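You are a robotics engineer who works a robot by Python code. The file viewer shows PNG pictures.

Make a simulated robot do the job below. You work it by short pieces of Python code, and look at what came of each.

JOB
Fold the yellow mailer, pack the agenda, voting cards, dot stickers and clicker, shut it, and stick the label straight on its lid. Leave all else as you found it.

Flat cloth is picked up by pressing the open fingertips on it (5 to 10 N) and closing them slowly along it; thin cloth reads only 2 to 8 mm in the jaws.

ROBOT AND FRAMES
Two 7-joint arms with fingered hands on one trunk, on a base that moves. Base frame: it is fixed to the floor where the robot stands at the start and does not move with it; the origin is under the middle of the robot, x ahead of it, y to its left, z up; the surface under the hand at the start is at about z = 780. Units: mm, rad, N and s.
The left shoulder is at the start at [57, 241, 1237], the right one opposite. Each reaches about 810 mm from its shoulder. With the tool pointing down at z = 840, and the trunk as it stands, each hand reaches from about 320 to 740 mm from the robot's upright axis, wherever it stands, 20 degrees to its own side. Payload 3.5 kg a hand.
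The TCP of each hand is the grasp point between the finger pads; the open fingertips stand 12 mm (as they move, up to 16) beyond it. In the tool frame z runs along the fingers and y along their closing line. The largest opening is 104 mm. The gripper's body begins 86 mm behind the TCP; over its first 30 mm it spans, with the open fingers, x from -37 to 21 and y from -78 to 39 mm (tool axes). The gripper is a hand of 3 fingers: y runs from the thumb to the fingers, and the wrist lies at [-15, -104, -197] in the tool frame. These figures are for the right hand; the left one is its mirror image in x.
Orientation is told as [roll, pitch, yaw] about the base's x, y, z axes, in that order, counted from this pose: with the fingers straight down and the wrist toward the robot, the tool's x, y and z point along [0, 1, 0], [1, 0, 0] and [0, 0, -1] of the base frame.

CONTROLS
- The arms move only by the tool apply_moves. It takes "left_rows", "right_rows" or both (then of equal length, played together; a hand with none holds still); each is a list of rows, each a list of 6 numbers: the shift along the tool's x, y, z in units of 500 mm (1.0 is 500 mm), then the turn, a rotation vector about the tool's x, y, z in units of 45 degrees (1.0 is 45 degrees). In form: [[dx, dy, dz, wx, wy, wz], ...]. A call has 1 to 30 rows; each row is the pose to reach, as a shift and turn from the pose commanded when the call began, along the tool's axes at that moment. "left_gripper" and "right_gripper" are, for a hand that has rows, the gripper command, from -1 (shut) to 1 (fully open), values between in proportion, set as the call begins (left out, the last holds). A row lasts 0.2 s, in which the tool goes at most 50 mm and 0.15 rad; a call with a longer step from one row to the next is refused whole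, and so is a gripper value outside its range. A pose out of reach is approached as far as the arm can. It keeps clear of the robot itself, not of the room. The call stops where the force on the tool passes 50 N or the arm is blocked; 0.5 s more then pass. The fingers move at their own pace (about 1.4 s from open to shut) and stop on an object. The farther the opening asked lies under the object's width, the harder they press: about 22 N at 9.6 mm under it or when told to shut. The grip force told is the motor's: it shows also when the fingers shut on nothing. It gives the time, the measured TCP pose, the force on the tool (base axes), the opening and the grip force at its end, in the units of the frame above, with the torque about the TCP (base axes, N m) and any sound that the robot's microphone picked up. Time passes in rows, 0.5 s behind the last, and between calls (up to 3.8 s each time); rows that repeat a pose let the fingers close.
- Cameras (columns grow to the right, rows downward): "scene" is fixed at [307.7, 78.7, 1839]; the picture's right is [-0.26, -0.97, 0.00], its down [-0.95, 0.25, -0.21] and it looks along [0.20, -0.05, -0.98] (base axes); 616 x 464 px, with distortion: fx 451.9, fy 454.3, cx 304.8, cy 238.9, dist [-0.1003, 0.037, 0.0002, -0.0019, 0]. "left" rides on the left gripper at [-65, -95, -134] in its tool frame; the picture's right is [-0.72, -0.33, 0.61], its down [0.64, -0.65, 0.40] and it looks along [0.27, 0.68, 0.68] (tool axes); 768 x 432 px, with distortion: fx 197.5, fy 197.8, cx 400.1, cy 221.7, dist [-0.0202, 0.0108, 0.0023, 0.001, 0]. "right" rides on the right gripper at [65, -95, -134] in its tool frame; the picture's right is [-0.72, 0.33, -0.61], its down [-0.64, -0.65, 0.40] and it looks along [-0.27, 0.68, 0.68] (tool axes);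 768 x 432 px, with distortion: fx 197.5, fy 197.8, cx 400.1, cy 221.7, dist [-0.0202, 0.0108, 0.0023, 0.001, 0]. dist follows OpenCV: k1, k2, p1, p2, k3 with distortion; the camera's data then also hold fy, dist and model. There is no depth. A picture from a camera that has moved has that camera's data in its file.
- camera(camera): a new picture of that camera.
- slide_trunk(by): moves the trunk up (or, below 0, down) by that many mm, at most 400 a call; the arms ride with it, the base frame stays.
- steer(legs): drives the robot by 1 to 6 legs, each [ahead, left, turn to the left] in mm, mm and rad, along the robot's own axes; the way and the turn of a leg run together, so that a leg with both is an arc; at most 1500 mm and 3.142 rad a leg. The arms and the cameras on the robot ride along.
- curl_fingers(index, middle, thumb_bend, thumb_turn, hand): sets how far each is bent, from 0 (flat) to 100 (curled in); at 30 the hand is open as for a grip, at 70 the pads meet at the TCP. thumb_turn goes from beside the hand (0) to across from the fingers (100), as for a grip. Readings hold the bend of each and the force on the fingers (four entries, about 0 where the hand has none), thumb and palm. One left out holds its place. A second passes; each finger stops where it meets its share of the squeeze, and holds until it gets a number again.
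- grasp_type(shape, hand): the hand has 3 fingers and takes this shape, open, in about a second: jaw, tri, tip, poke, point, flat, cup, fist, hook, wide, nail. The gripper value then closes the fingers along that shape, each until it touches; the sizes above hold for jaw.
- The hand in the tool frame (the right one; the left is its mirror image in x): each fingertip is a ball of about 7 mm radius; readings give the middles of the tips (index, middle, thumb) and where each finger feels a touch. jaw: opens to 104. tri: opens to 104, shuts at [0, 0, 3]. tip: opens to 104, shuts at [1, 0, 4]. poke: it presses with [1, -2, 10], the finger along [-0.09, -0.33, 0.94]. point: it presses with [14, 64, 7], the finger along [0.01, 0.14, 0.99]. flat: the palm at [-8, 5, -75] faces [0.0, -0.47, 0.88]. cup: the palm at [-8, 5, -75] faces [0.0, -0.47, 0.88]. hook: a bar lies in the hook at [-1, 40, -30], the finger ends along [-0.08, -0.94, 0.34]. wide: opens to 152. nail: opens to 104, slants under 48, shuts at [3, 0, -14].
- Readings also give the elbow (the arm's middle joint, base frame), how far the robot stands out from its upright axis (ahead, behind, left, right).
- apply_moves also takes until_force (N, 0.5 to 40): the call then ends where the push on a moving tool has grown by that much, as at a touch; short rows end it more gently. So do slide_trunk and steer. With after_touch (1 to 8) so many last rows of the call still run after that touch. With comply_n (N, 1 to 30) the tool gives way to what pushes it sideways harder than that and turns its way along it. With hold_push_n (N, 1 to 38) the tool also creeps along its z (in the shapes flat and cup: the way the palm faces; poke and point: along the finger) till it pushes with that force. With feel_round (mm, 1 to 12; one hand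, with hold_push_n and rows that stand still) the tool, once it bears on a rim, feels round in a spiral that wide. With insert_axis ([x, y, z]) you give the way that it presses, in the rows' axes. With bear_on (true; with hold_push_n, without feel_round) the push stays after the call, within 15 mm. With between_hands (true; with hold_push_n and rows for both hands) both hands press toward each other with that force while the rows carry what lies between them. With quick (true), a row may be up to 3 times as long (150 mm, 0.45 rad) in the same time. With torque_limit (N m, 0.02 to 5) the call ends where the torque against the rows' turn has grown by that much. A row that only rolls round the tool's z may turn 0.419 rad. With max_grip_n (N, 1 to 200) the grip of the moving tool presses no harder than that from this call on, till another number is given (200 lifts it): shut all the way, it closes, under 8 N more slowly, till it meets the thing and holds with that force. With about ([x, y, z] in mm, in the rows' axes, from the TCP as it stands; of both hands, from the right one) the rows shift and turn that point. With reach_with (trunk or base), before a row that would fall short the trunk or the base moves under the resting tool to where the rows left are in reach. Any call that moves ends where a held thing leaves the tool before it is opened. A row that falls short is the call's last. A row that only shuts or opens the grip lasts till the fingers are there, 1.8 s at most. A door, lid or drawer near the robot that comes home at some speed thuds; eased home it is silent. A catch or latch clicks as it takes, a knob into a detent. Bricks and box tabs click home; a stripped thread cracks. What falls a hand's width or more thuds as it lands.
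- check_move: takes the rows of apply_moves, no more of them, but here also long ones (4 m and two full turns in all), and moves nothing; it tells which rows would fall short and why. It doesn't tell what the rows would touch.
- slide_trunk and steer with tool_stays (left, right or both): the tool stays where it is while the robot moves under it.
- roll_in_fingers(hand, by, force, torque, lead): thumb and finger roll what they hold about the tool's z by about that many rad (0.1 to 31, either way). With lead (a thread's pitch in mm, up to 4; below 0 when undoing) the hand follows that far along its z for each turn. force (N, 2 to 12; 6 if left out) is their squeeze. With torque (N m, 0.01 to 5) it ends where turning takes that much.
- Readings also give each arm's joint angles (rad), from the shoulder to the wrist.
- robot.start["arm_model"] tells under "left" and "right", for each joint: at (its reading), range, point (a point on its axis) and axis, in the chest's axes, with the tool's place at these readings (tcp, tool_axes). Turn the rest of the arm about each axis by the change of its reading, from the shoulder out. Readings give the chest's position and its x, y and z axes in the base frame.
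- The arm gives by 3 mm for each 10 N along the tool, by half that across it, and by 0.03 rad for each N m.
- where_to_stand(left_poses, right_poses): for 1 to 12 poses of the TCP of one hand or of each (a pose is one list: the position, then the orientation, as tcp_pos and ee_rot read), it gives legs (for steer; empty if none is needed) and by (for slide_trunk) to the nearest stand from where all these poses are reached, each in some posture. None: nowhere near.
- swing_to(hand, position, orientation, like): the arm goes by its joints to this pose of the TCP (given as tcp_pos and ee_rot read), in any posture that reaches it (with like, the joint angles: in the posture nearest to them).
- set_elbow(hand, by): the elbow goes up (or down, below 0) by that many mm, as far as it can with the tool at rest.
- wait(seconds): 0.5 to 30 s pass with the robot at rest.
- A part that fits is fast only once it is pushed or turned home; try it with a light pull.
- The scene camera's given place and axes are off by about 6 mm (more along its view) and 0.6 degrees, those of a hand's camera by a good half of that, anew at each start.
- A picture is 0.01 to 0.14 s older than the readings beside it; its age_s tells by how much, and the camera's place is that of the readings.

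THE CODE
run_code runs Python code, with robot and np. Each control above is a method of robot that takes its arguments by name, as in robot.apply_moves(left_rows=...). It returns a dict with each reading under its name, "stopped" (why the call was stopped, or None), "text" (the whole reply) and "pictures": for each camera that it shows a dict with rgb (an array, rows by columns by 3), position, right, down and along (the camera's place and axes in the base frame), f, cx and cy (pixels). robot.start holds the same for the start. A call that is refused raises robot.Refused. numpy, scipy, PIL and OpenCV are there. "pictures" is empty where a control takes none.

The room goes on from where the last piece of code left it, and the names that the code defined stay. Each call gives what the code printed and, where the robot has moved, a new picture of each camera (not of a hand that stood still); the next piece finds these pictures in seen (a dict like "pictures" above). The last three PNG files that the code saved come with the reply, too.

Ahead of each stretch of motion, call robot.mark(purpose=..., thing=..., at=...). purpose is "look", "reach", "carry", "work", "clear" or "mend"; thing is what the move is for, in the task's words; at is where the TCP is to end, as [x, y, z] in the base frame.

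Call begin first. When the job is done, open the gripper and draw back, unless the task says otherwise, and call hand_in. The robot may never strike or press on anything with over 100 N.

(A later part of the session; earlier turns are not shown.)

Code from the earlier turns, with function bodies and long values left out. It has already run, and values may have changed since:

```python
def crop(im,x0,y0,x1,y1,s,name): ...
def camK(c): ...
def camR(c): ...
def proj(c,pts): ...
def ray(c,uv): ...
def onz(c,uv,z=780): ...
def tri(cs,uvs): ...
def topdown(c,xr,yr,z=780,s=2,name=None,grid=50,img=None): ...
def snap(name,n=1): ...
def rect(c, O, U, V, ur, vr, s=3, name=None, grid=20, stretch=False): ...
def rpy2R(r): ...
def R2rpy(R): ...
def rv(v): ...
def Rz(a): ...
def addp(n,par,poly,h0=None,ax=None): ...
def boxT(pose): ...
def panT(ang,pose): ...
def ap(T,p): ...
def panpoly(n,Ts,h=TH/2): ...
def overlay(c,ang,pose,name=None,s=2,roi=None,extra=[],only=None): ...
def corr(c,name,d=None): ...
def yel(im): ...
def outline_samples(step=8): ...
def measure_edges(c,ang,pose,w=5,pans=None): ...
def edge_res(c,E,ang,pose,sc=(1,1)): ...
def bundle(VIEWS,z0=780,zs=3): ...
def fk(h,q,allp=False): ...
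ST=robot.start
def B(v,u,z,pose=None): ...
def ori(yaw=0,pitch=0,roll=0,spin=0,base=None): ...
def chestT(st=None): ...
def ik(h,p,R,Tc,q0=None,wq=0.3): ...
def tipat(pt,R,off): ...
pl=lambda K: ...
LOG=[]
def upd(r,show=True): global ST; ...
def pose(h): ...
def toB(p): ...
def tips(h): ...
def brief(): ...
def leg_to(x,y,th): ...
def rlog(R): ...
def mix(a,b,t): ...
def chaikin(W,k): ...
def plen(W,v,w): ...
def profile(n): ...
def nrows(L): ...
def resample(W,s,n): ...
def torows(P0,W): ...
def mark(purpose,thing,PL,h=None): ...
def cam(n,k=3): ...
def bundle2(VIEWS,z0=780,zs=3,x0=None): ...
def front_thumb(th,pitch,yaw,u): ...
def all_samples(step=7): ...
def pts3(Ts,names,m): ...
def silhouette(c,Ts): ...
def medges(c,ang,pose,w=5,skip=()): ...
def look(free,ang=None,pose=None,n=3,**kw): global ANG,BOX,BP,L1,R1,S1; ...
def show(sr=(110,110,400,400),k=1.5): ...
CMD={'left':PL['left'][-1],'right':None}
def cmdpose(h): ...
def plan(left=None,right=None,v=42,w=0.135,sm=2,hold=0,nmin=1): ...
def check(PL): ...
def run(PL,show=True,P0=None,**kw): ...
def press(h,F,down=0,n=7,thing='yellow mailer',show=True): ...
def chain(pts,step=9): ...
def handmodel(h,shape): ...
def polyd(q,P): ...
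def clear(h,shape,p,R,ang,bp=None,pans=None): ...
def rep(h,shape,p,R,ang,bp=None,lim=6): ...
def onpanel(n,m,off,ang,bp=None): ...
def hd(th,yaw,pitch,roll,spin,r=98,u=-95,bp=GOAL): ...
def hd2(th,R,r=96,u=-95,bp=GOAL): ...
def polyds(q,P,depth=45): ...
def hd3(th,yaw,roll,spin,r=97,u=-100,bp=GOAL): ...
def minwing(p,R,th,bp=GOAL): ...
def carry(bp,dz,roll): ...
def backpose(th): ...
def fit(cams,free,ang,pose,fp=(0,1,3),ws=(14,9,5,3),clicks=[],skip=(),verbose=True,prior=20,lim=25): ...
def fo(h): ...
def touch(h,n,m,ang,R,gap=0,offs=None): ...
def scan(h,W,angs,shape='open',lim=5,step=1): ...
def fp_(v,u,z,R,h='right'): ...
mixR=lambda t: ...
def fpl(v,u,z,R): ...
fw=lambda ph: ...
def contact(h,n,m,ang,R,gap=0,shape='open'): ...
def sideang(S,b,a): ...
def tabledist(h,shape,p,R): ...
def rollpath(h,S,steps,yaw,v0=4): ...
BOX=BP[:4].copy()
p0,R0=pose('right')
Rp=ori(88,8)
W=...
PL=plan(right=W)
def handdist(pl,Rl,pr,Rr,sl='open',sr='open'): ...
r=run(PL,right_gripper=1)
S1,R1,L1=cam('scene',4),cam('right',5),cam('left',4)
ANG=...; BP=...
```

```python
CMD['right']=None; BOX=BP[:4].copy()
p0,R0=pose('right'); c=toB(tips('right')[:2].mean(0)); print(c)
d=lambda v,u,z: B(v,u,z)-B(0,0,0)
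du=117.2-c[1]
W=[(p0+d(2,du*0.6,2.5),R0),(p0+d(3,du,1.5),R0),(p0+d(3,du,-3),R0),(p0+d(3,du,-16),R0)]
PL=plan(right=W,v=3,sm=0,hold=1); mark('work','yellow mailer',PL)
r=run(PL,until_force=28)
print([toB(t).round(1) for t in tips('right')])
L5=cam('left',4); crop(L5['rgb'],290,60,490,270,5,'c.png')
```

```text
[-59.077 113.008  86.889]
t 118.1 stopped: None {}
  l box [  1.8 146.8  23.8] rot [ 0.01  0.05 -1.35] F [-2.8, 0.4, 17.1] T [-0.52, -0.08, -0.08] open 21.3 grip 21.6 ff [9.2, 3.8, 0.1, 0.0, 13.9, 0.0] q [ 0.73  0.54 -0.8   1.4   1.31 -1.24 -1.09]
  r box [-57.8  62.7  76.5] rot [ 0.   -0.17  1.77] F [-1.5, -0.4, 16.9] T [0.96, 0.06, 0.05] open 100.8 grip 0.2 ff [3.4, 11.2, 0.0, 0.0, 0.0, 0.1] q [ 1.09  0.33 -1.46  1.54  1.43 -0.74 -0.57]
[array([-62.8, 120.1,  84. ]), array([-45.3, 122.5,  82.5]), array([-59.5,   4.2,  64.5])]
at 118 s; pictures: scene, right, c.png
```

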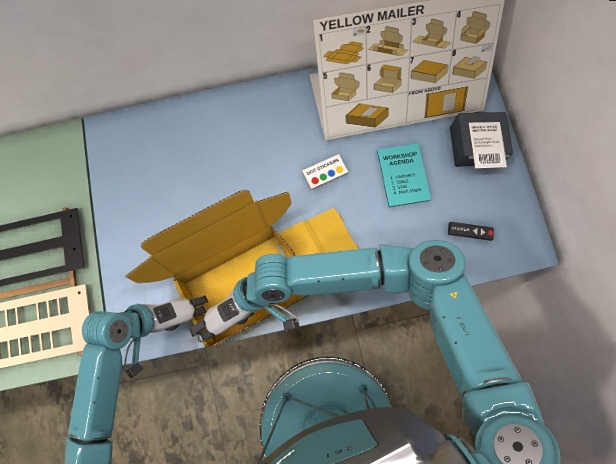

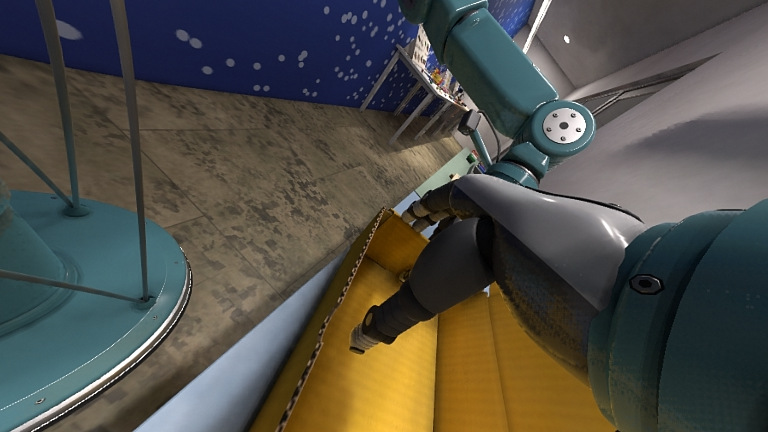

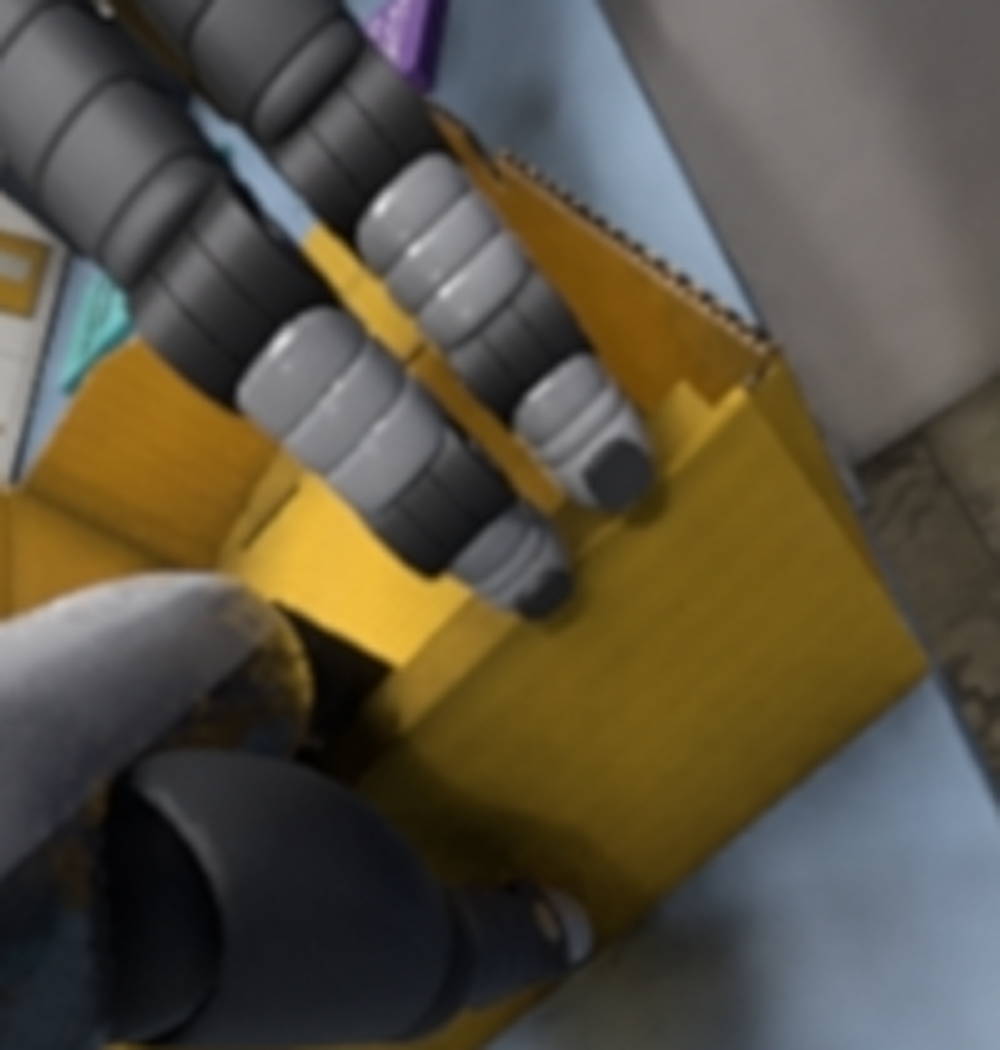

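```python
from collections import Counter
print(len(LOG),Counter(k for l in LOG for k in l.keys()))
print([ (l.get('t'),ln) for l in LOG if 'text' in l for ln in l['text'].split('\n') if 'click' in ln or 'sound' in ln or 'heard' in ln or 'thud' in ln])
print(r['text'])
```

```text
51 Counter({'stopped': 51, 'text': 51, 't': 51, 'left_tcp_pos': 51, 'left_ee_rot': 51, 'left_contact_force': 51, 'left_ft_torque': 51, 'left_opening': 51, 'left_grasp_force': 51, 'left_shape': 51, 'left_bend': 51, 'left_finger forces': 51, 'left_fingertips': 51, 'left_joint angles': 51, 'left_elbow': 51, 'right_tcp_pos': 51, 'right_ee_rot': 51, 'right_contact_force': 51, 'right_ft_torque': 51, 'right_opening': 51, 'right_grasp_force': 51, 'right_shape': 51, 'right_bend': 51, 'right_finger forces': 51, 'right_fingertips': 51, 'right_joint angles': 51, 'right_elbow': 51, 'trunk travel left (down, up)': 51, 'robot x, y, heading': 51, 'stands out': 51, 'chest position': 51, 'chest axes': 51, 'right_touch': 46, 'left_touch': 40, "left joints allow a turn about the tool's z of": 29, 'right_still pressing with': 29, 'left_mean force': 20, 'right_mean force': 20, "right joints allow a turn about the tool's z of": 19, 'left_still pressing with': 10, 'stopped in row 8 (left hand)': 2, 'stopped in row 5 (left hand)': 1, 'stopped in row 9 (left hand)': 1})
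[]
t: 118.1
left_tcp_pos: [413.7, 345.0, 804.6]
left_ee_rot: [0.006, 0.05, -1.349]
left_contact_force: [-2.8, 0.4, 17.1]
left_ft_torque: [-0.52, -0.08, -0.08]
left_opening: 21.3
left_grasp_force: 21.6
left_shape: jaw
left_bend: [48.0, 48.0, 71.0, 100.0]
left_finger forces: [9.2, 3.8, 0.1, 0.0, 13.9, 0.0]
left_fingertips: [[-5.8, 34.3, 4.2], [10.0, 35.9, 3.6], [-1.6, 15.5, -3.4]]
left_touch: [[-6.2, 30.7, 4.6], [10.0, 30.9, 3.1], [-1.1, 20.6, -3.0]]
left_joint angles: [0.726, 0.539, -0.805, 1.396, 1.309, -1.241, -1.086]
left_elbow: [138.2, 519.4, 1030.1]
right_tcp_pos: [374.2, 249.8, 857.3]
right_ee_rot: [0.002, -0.166, 1.768]
right_contact_force: [-1.5, -0.4, 16.9]
right_ft_torque: [0.96, 0.06, 0.05]
right_opening: 100.8
right_grasp_force: 0.2
right_shape: jaw
right_bend: [32.0, 29.0, 30.0, 97.0]
right_finger forces: [3.4, 11.2, 0.0, 0.0, 0.0, 0.1]
right_fingertips: [[6.5, 57.7, 2.1], [-10.9, 60.3, 4.0], [0.1, -59.7, 2.2]]
right_touch: [[5.2, 54.6, 7.0], [-10.9, 58.3, 8.4], -]
right_joint angles: [1.087, 0.333, -1.456, 1.539, 1.429, -0.738, -0.574]
right_elbow: [342.5, -148.0, 1078.4]
right joints allow a turn about the tool's z of: [2.269, -1.571]
trunk travel left (down, up): [-333.0, 421.0]
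robot x, y, heading: [-17.3, 101.7, 0.194]
stands out: [525.0, 240.0, 455.0, 377.0]
chest position: [21.8, 109.3, 1238.1]
chest axes: [[0.977, 0.1882, -0.1002], [-0.1891, 0.982, 0.0005], [0.0985, 0.0184, 0.995]]
at 118 s; pictures: none, as the robot has not moved
```

```python
pc,Rc=cmdpose('right'); cc=toB(pc+Rc@np.mean(fo('right'),0)); print(cc)
def tp(u,z,v=-54): return (pc+d(v-cc[0],u-cc[1],z-cc[2]),Rc)
W=[tp(117,80),tp(116,87),tp(114.3,87),tp(113.5,82),tp(111.5,75),tp(109.5,68),tp(107.8,62),tp(107.8,62)]
PL={'right':W}; mark('work','yellow mailer',PL)
r=run(PL,until_force=20)
print([toB(t).round(1) for t in tips('right')],ST['right_touch'])
L5=cam('left',4); crop(L5['rgb'],290,60,490,270,5,'c.png')
```

```text
[-55.856 117.951  70.882]
t 120.5 stopped: stopped in row 7 (right hand): the force on the tool changed by as much as was asked; the commanded pose now lies on the row's line, as far along as the tool got {}
  l box [  2.2 144.5  23.7] rot [ 0.01  0.04 -1.35] F [-1.5, -1.7, 3.6] T [-0.17, 0.02, -0.05] open 21.3 grip 22.0 ff [8.3, 3.1, 0.0, 0.0, 11.1, 0.0] q [ 0.72  0.54 -0.8   1.4   1.31 -1.24 -1.09]
  r box [-55.   56.3  79.4] rot [-0.01 -0.18  1.77] F [-1.1, 0.1, 6.2] T [0.39, -0.01, 0.12] open 101.1 grip 0.0 ff [0.0, 5.8, 0.0, 0.0, 0.0, 0.0] q [ 1.08  0.36 -1.43  1.56  1.44 -0.74 -0.61]
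  >> ["stopped in row 7 (right hand): the force on the tool changed by as much as was asked; the commanded pose now lies on the row's line, as far along as the tool got"]
[array([-59.5, 114.4,  87.1]), array([-43.2, 115.1,  85.9]), array([-56.4,  -2. ,  66.4])] [None, [-11.7, 61.5, 12.4], None]
at 120 s; pictures: scene, right, c.png
```

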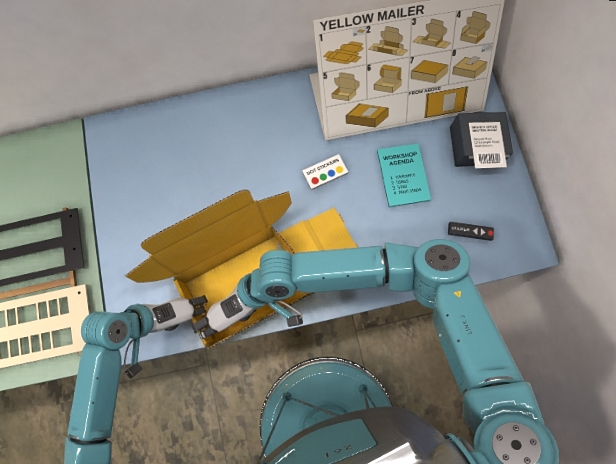

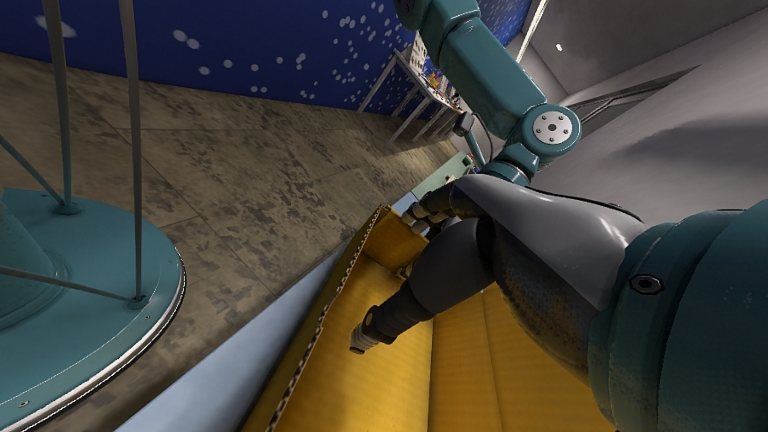

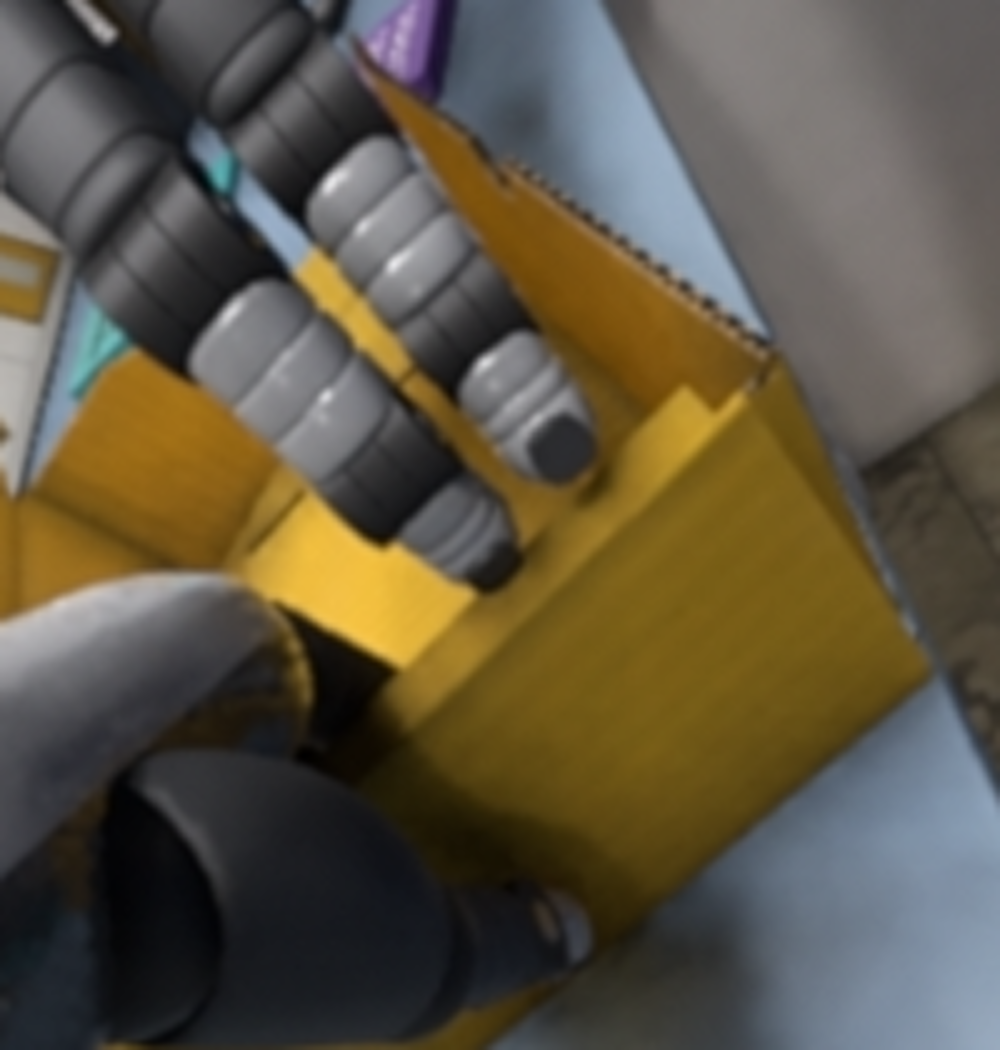

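```python
pc,Rc=cmdpose('right'); cc=toB(pc+Rc@np.mean(fo('right'),0)); print(cc)
W=[(pc+d(0,-5.5*t,-18*t),Rc) for t in (0.25,0.5,0.7,0.85,1,1)]
PL={'right':W}; mark('work','yellow mailer',PL)
r=run(PL)
print([toB(t).round(1) for t in tips('right')],ST['right_touch'])
L5=cam('left',4); crop(L5['rgb'],290,60,490,270,5,'c.png')
R5=cam('right',6); crop(R5['rgb'],340,190,470,310,8,'b.png')
```

```text
[-50.483 114.826  83.939]
t 122.1 stopped: None {}
  l box [  1.9 144.7  23.8] rot [ 0.01  0.05 -1.35] F [0.2, 0.3, 3.1] T [-0.17, -0.02, 0.0] open 21.2 grip 21.9 ff [7.8, 2.9, 0.0, 0.0, 11.0, 0.1] q [ 0.72  0.54 -0.8   1.4   1.31 -1.24 -1.09]
  r box [-53.9  53.1  74. ] rot [-0.02 -0.23  1.78] F [-2.8, -4.7, 24.5] T [1.6, 0.07, 0.25] open 101.1 grip 0.0 ff [0.0, 24.7, 0.0, 0.1, 0.0, 0.1] q [ 1.04  0.38 -1.41  1.54  1.49 -0.7  -0.7 ]
[array([-58.8, 110.8,  84.3]), array([-42.9, 114.5,  86. ]), array([-54.7,  -4.1,  58.3])] [None, [-10.1, 66.7, 8.1], None]
at 122 s; pictures: scene, right, c.png, b.png
```

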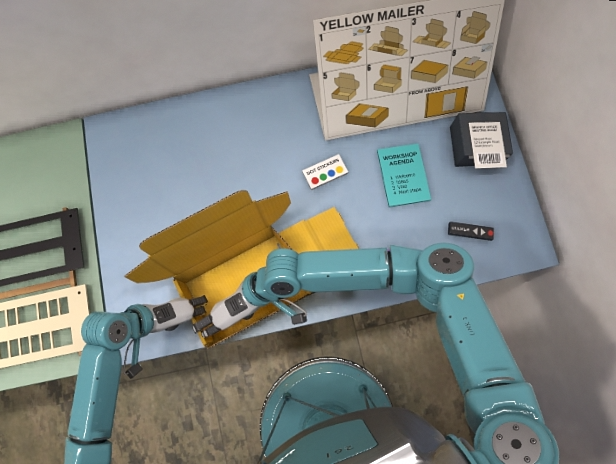

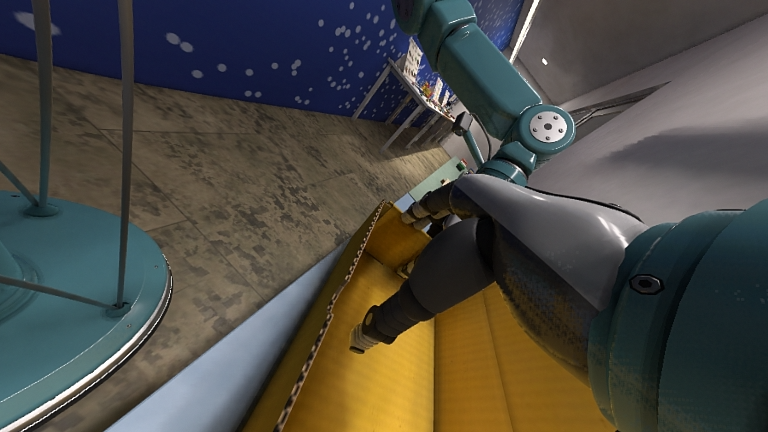

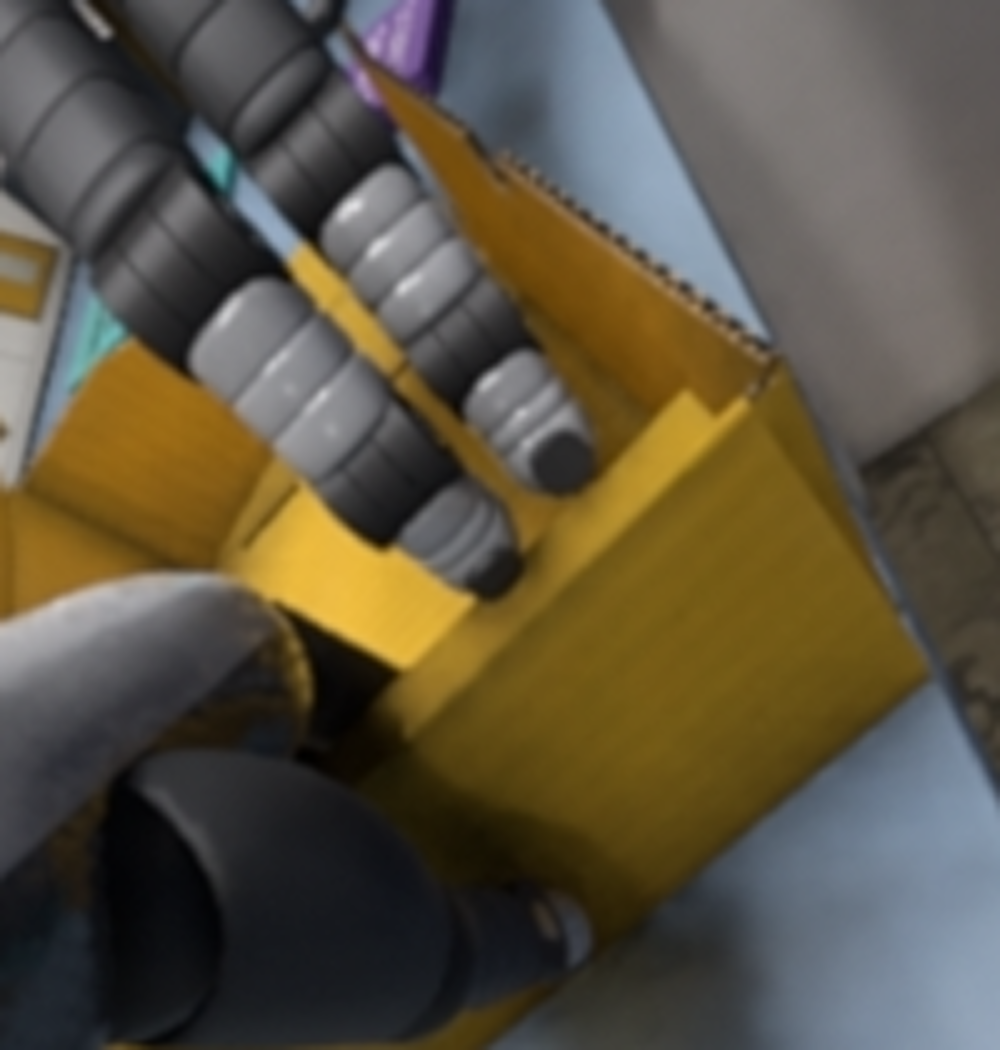

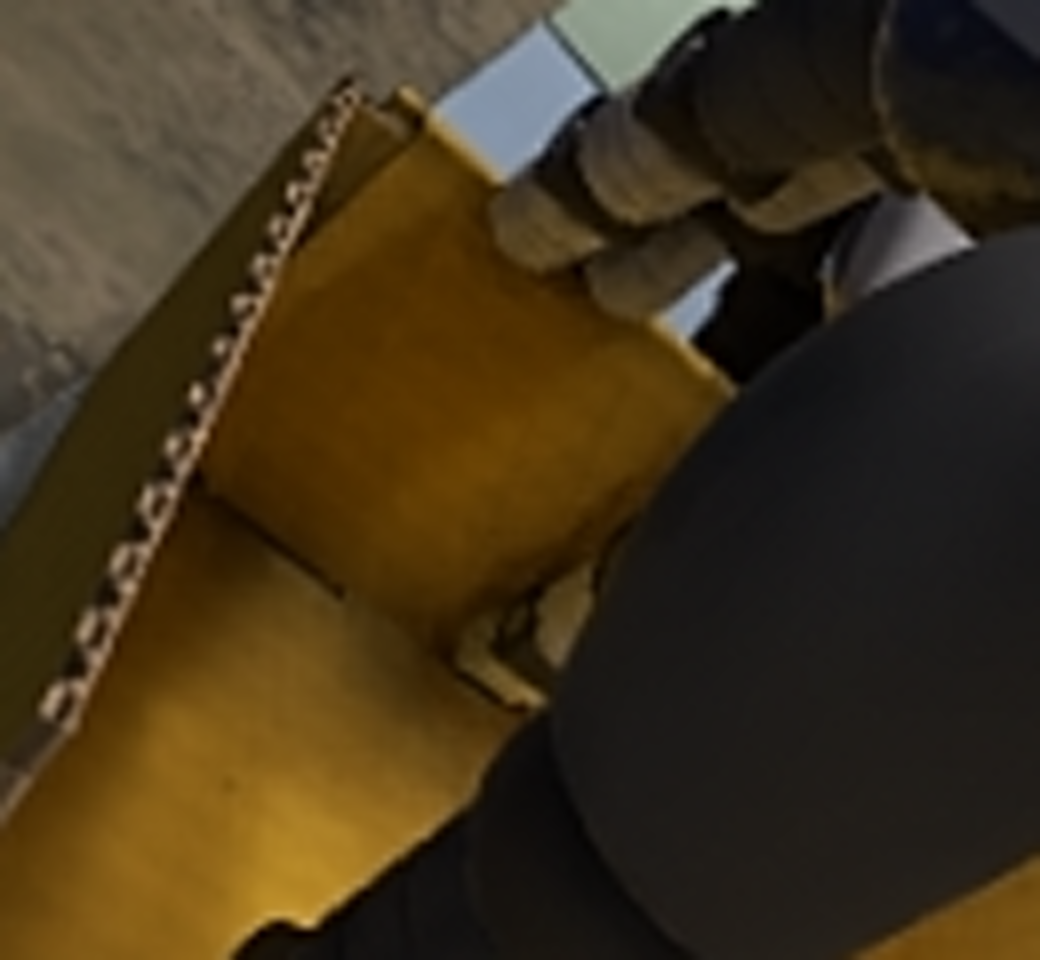

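```python
pc,Rc=cmdpose('right'); pl,Rl=cmdpose('left')
WR=[(pc+d(0,1.5*t,7*t),Rc) for t in (0.3,0.6,1,1,1,1)]
PL={'left':[(pl,Rl)]*6,'right':WR}; mark('work','yellow mailer',PL)
r=run(PL,left_gripper=0.35)
print([toB(t).round(1) for t in tips('right')],[toB(t).round(1) for t in tips('left')])
L5=cam('left',4); crop(L5['rgb'],290,60,490,270,5,'c.png')
R5=cam('right',6); crop(R5['rgb'],340,190,470,310,8,'b.png')
```

```text
t 123.9 stopped: None {}
  l box [  2.6 146.5  23.2] rot [ 0.01  0.05 -1.35] F [-0.2, -1.8, 0.3] T [0.05, 0.0, 0.0] open 85.7 grip 0.1 ff [1.9, 0.2, 0.0, 0.0, 0.0, 0.0] q [ 0.72  0.54 -0.8   1.4   1.3  -1.24 -1.08]
  r box [-54.1  56.4  76.4] rot [-0.02 -0.21  1.78] F [-4.7, 3.8, 16.8] T [1.06, 0.04, 0.29] open 101.1 grip 0.0 ff [0.0, 18.6, 0.0, 0.0, 0.1, 0.0] q [ 1.05  0.37 -1.42  1.55  1.48 -0.72 -0.67]
[array([-59.1, 114.2,  85.9]), array([-42.4, 114.3,  84.7]), array([-55.2,  -1.7,  61.7])] [array([-3.1, 87.4, 17.9]), array([13. , 87.9, 16.1]), array([  2. , 189.2,  22.3])]
at 126 s; pictures: scene, right, left, c.png, b.png
```

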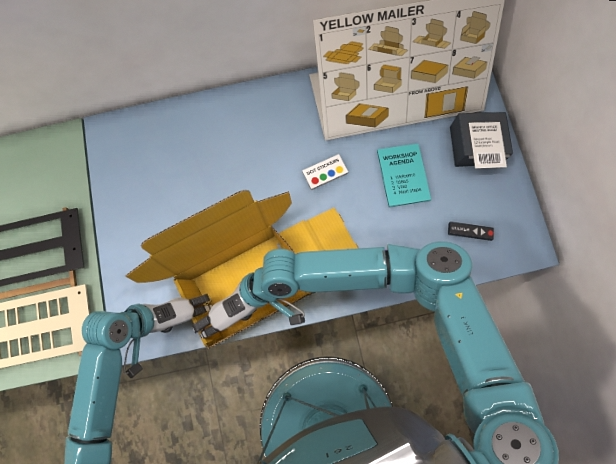

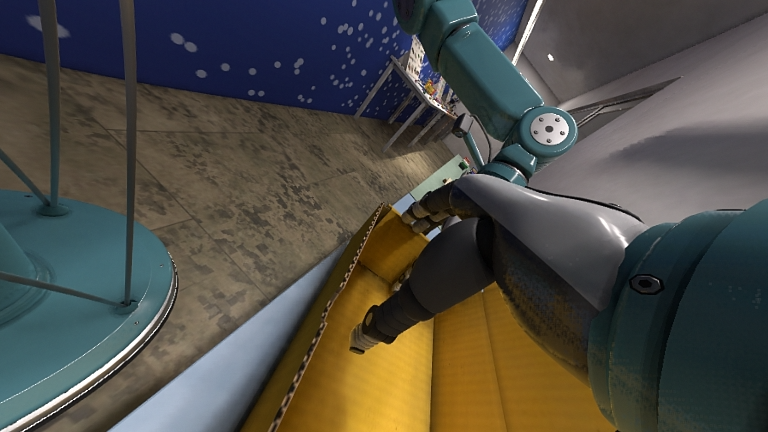

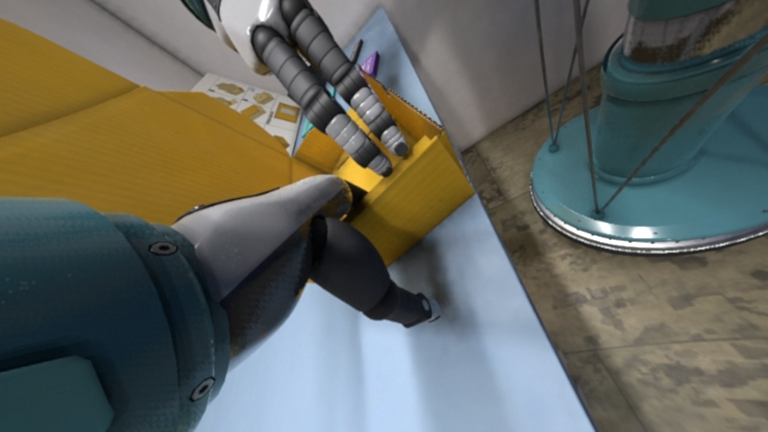

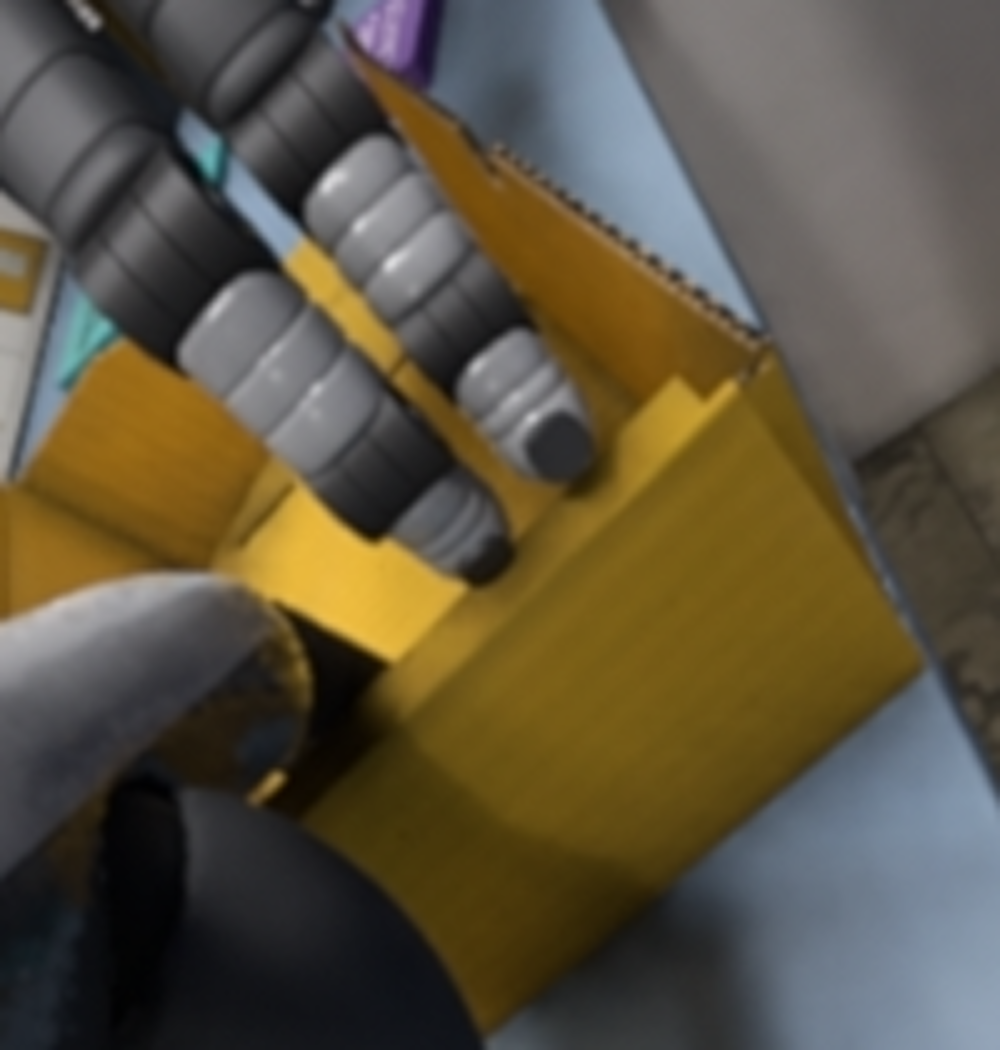

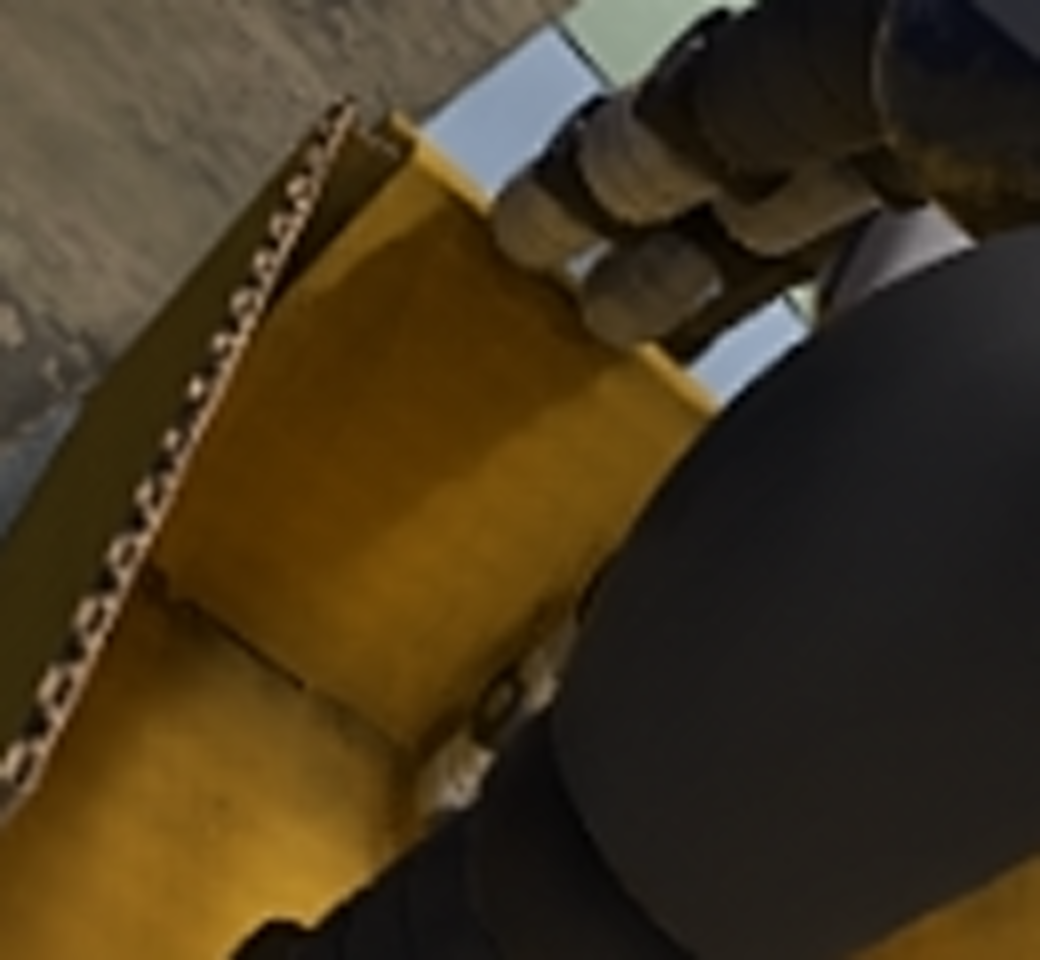

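```python
pl,Rl=pose('left'); Rq=ori(91,-3)
pc,Rc=cmdpose('right'); print(toB(pc+Rc@np.mean(fo('right'),0)))
WR=[fp_(-53,115,88,ori(89,6)),fp_(-53,116,94,ori(90,1)),fp_(-53,116.5,92,Rq)]
PL=plan(left=[(B(1.5,143.5,31),ori(-90,-3))],right=WR,v=4,sm=1,hold=3); mark('mend','yellow mailer',PL)
print(len(PL['left']),handdist(*PL['left'][-1],*fp_(-53,116.5,84,Rq)))
r=run(PL,left_gripper=-1,max_grip_n=25)
print([toB(t).round(1) for t in tips('right')],[toB(t).round(1) for t in tips('left')])
L5=cam('left',4); crop(L5['rgb'],290,60,490,270,5,'c.png')
R5=cam('right',6); crop(R5['rgb'],340,170,470,290,8,'b.png')
```

```text
[-50.483 110.826  72.939]
13 (17.1, np.str_('index'), np.str_('middle'))
t 129.5 stopped: None {}
  l box [  2.6 143.2  29.6] rot [-0.    0.05 -1.35] F [0.7, -0.2, -0.5] T [0.04, -0.03, 0.04] open 31.8 grip 18.0 ff [5.3, 0.7, 0.0, 0.0, 6.9, 0.0] q [ 0.73  0.54 -0.8   1.42  1.31 -1.26 -1.06]
  r box [-52.7  56.7  99.6] rot [0.01 0.06 1.81] F [0.0, 0.4, -0.4] T [-0.02, 0.0, -0.03] open 101.1 grip 0.0 ff [0.0, 0.0, 0.0, 0.0, 0.1, 0.1] q [ 1.22  0.25 -1.49  1.53  1.37 -0.97 -0.43]
[array([-59.6, 114.8,  93.5]), array([-42.9, 115.1,  91.9]), array([-51.2,  -2.2, 100.4])] [array([ -2.8, 115.9,  25. ]), array([ 13.5, 116.2,  25.1]), array([  1. , 149.2,  29.9])]
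at 130 s; pictures: scene, right, left, c.png, b.png
```

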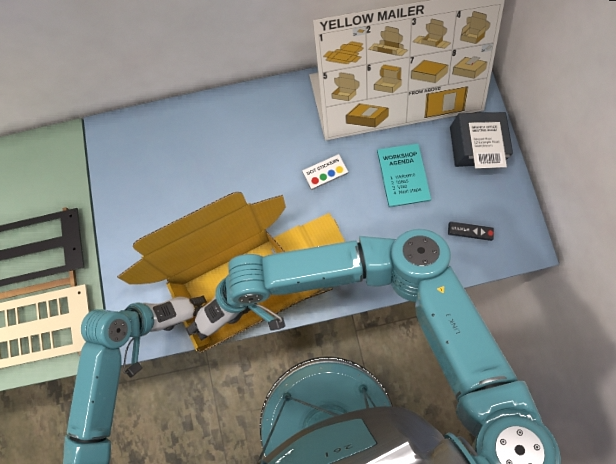

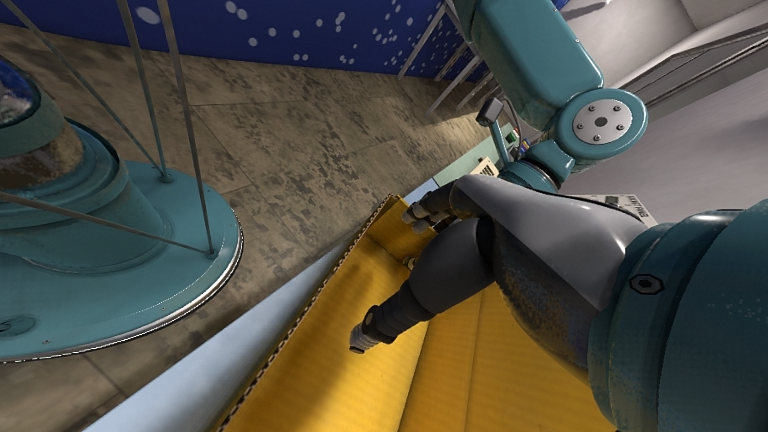

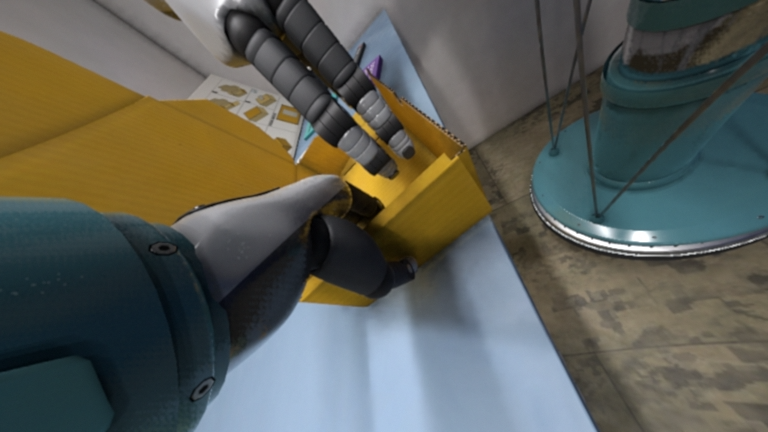

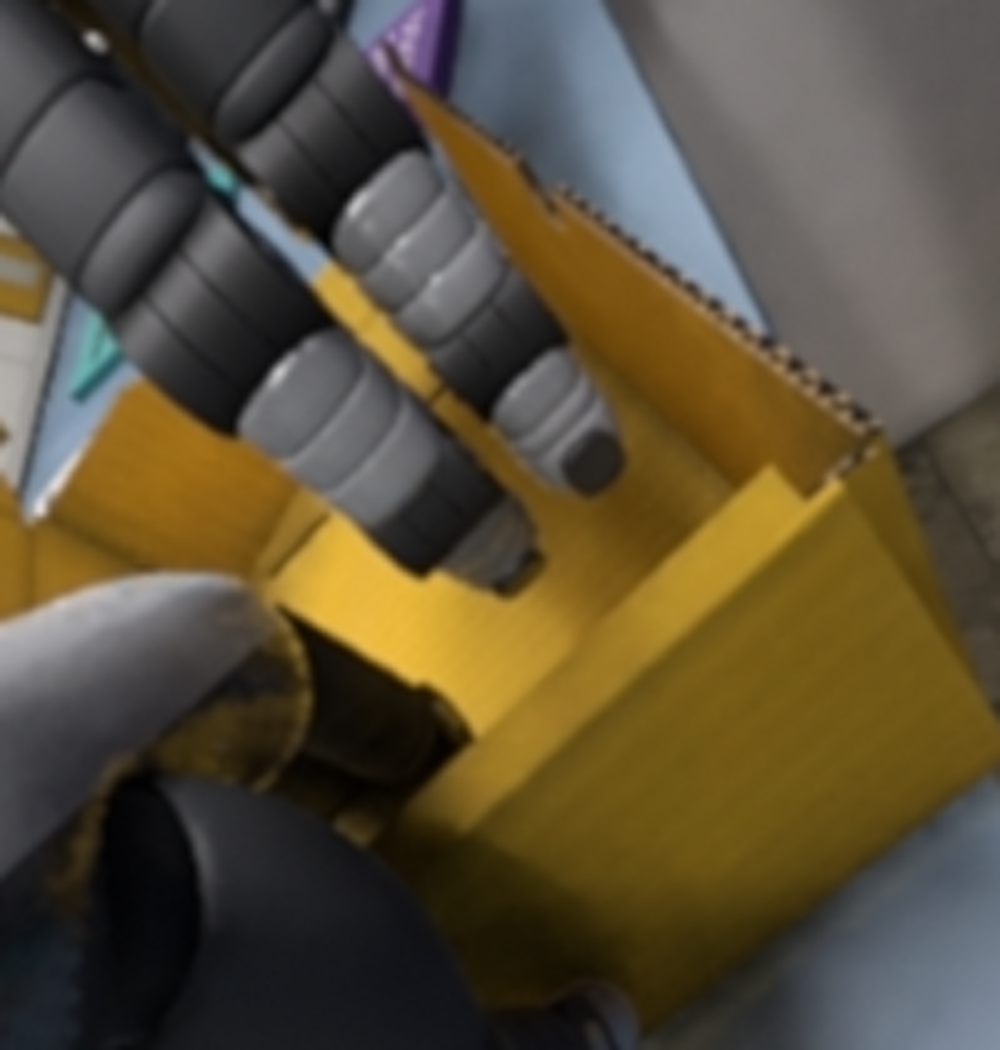

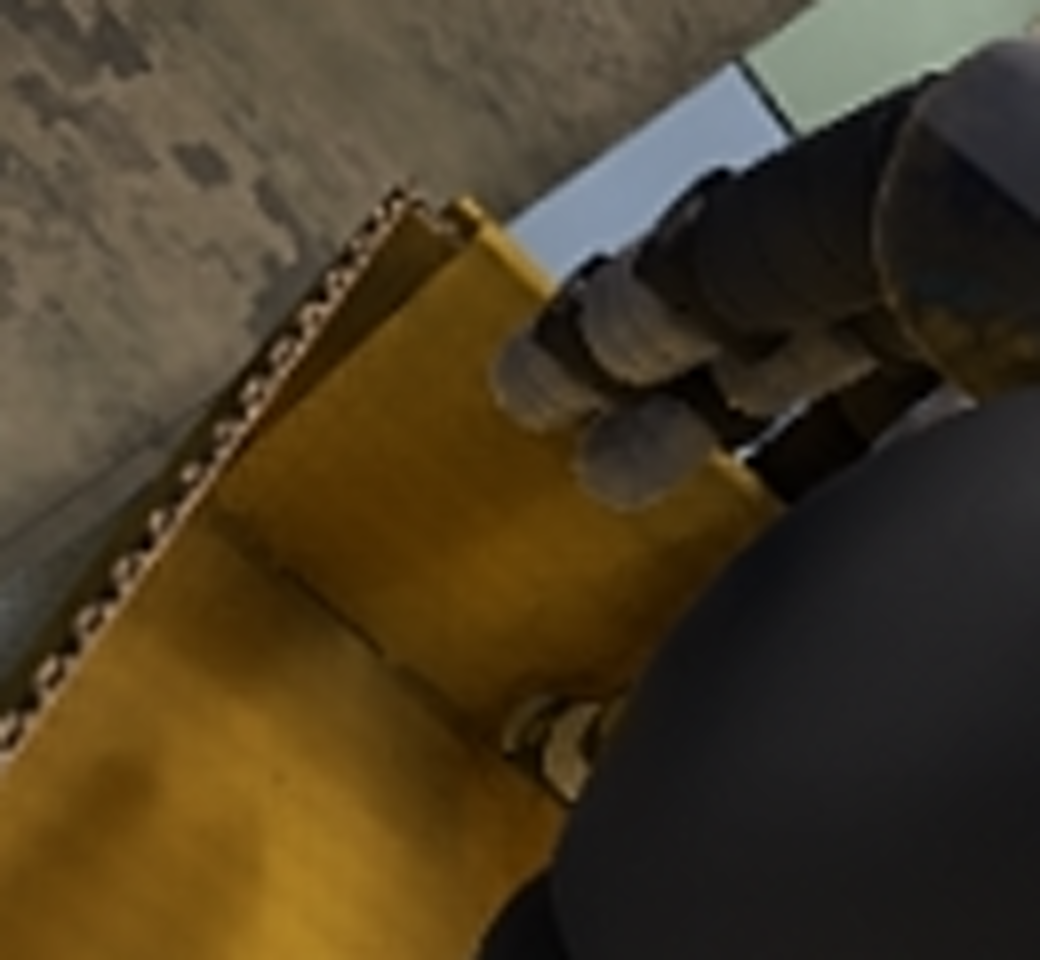

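```python
r=robot.wait(seconds=0.5); upd(r,False); brief()
S1,R1,L1=cam('scene',4),cam('right',5),cam('left',4)
B0=BOX.copy(); B0[:2]+=d(0,18,0)[:2]
ANG,BP=fit([S1,R1,L1],['sideL','front','back'],{**ANG,'beR':80,'stripL':78,'inL':98},B0,skip=('feL','beL','beR','feR','inL','stripL'),ws=(12,8,5,3),lim=35)
BOX=BP[:4].copy()
print([toB(t).round(1) for t in tips('right')],[toB(t).round(1) for t in tips('left')],ST['left_fingertips'])
overlay(R1,ANG,BP,'b.png',8,(340,170,470,290)); overlay(L1,ANG,BP,'c.png',4,(290,80,530,320),only=('floor','front','sideL','stripL','back')); overlay(S1,ANG,BP,'a.png',3.5,(110,160,400,400))
```

```text
t 130.2 stopped: None {}
  l box [  2.5 143.3  29.5] rot [-0.    0.05 -1.35] F [-0.6, 0.1, -0.3] T [0.02, 0.02, 0.0] open 25.9 grip 21.9 ff [9.6, 3.4, 0.0, 0.0, 14.4, 0.1] q [ 0.73  0.54 -0.8   1.42  1.31 -1.26 -1.06]
  r box [-52.8  56.7  99.6] rot [0.   0.05 1.81] F [0.4, 0.1, -0.2] T [-0.01, 0.0, -0.01] open 101.1 grip 0.1 ff [0.0, 0.1, 0.0, 0.0, 0.0, 0.1] q [ 1.22  0.25 -1.49  1.53  1.37 -0.97 -0.43]
n [229, 32, 72] med 0.35 pose [439.963 215.856 780.784   0.203   0.      0.   ] {'sideL': (87.2, 0.4), 'front': (85.4, 0.2), 'back': (83.5, 0.1)}
[array([-60.7,  98.5,  93.6]), array([-44. ,  99.2,  92. ]), array([-49.6, -18.2, 100.3])] [array([ -2.3, 104. ,  24.8]), array([ 12.7, 103.5,  25.1]), array([  0.3, 131.7,  30.1])] [[-3.8, 24.5, 3.5], [11.2, 25.3, 3.2], [-0.7, -3.4, -0.4]]
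at 130 s; pictures: scene, left, b.png, c.png, a.png
```

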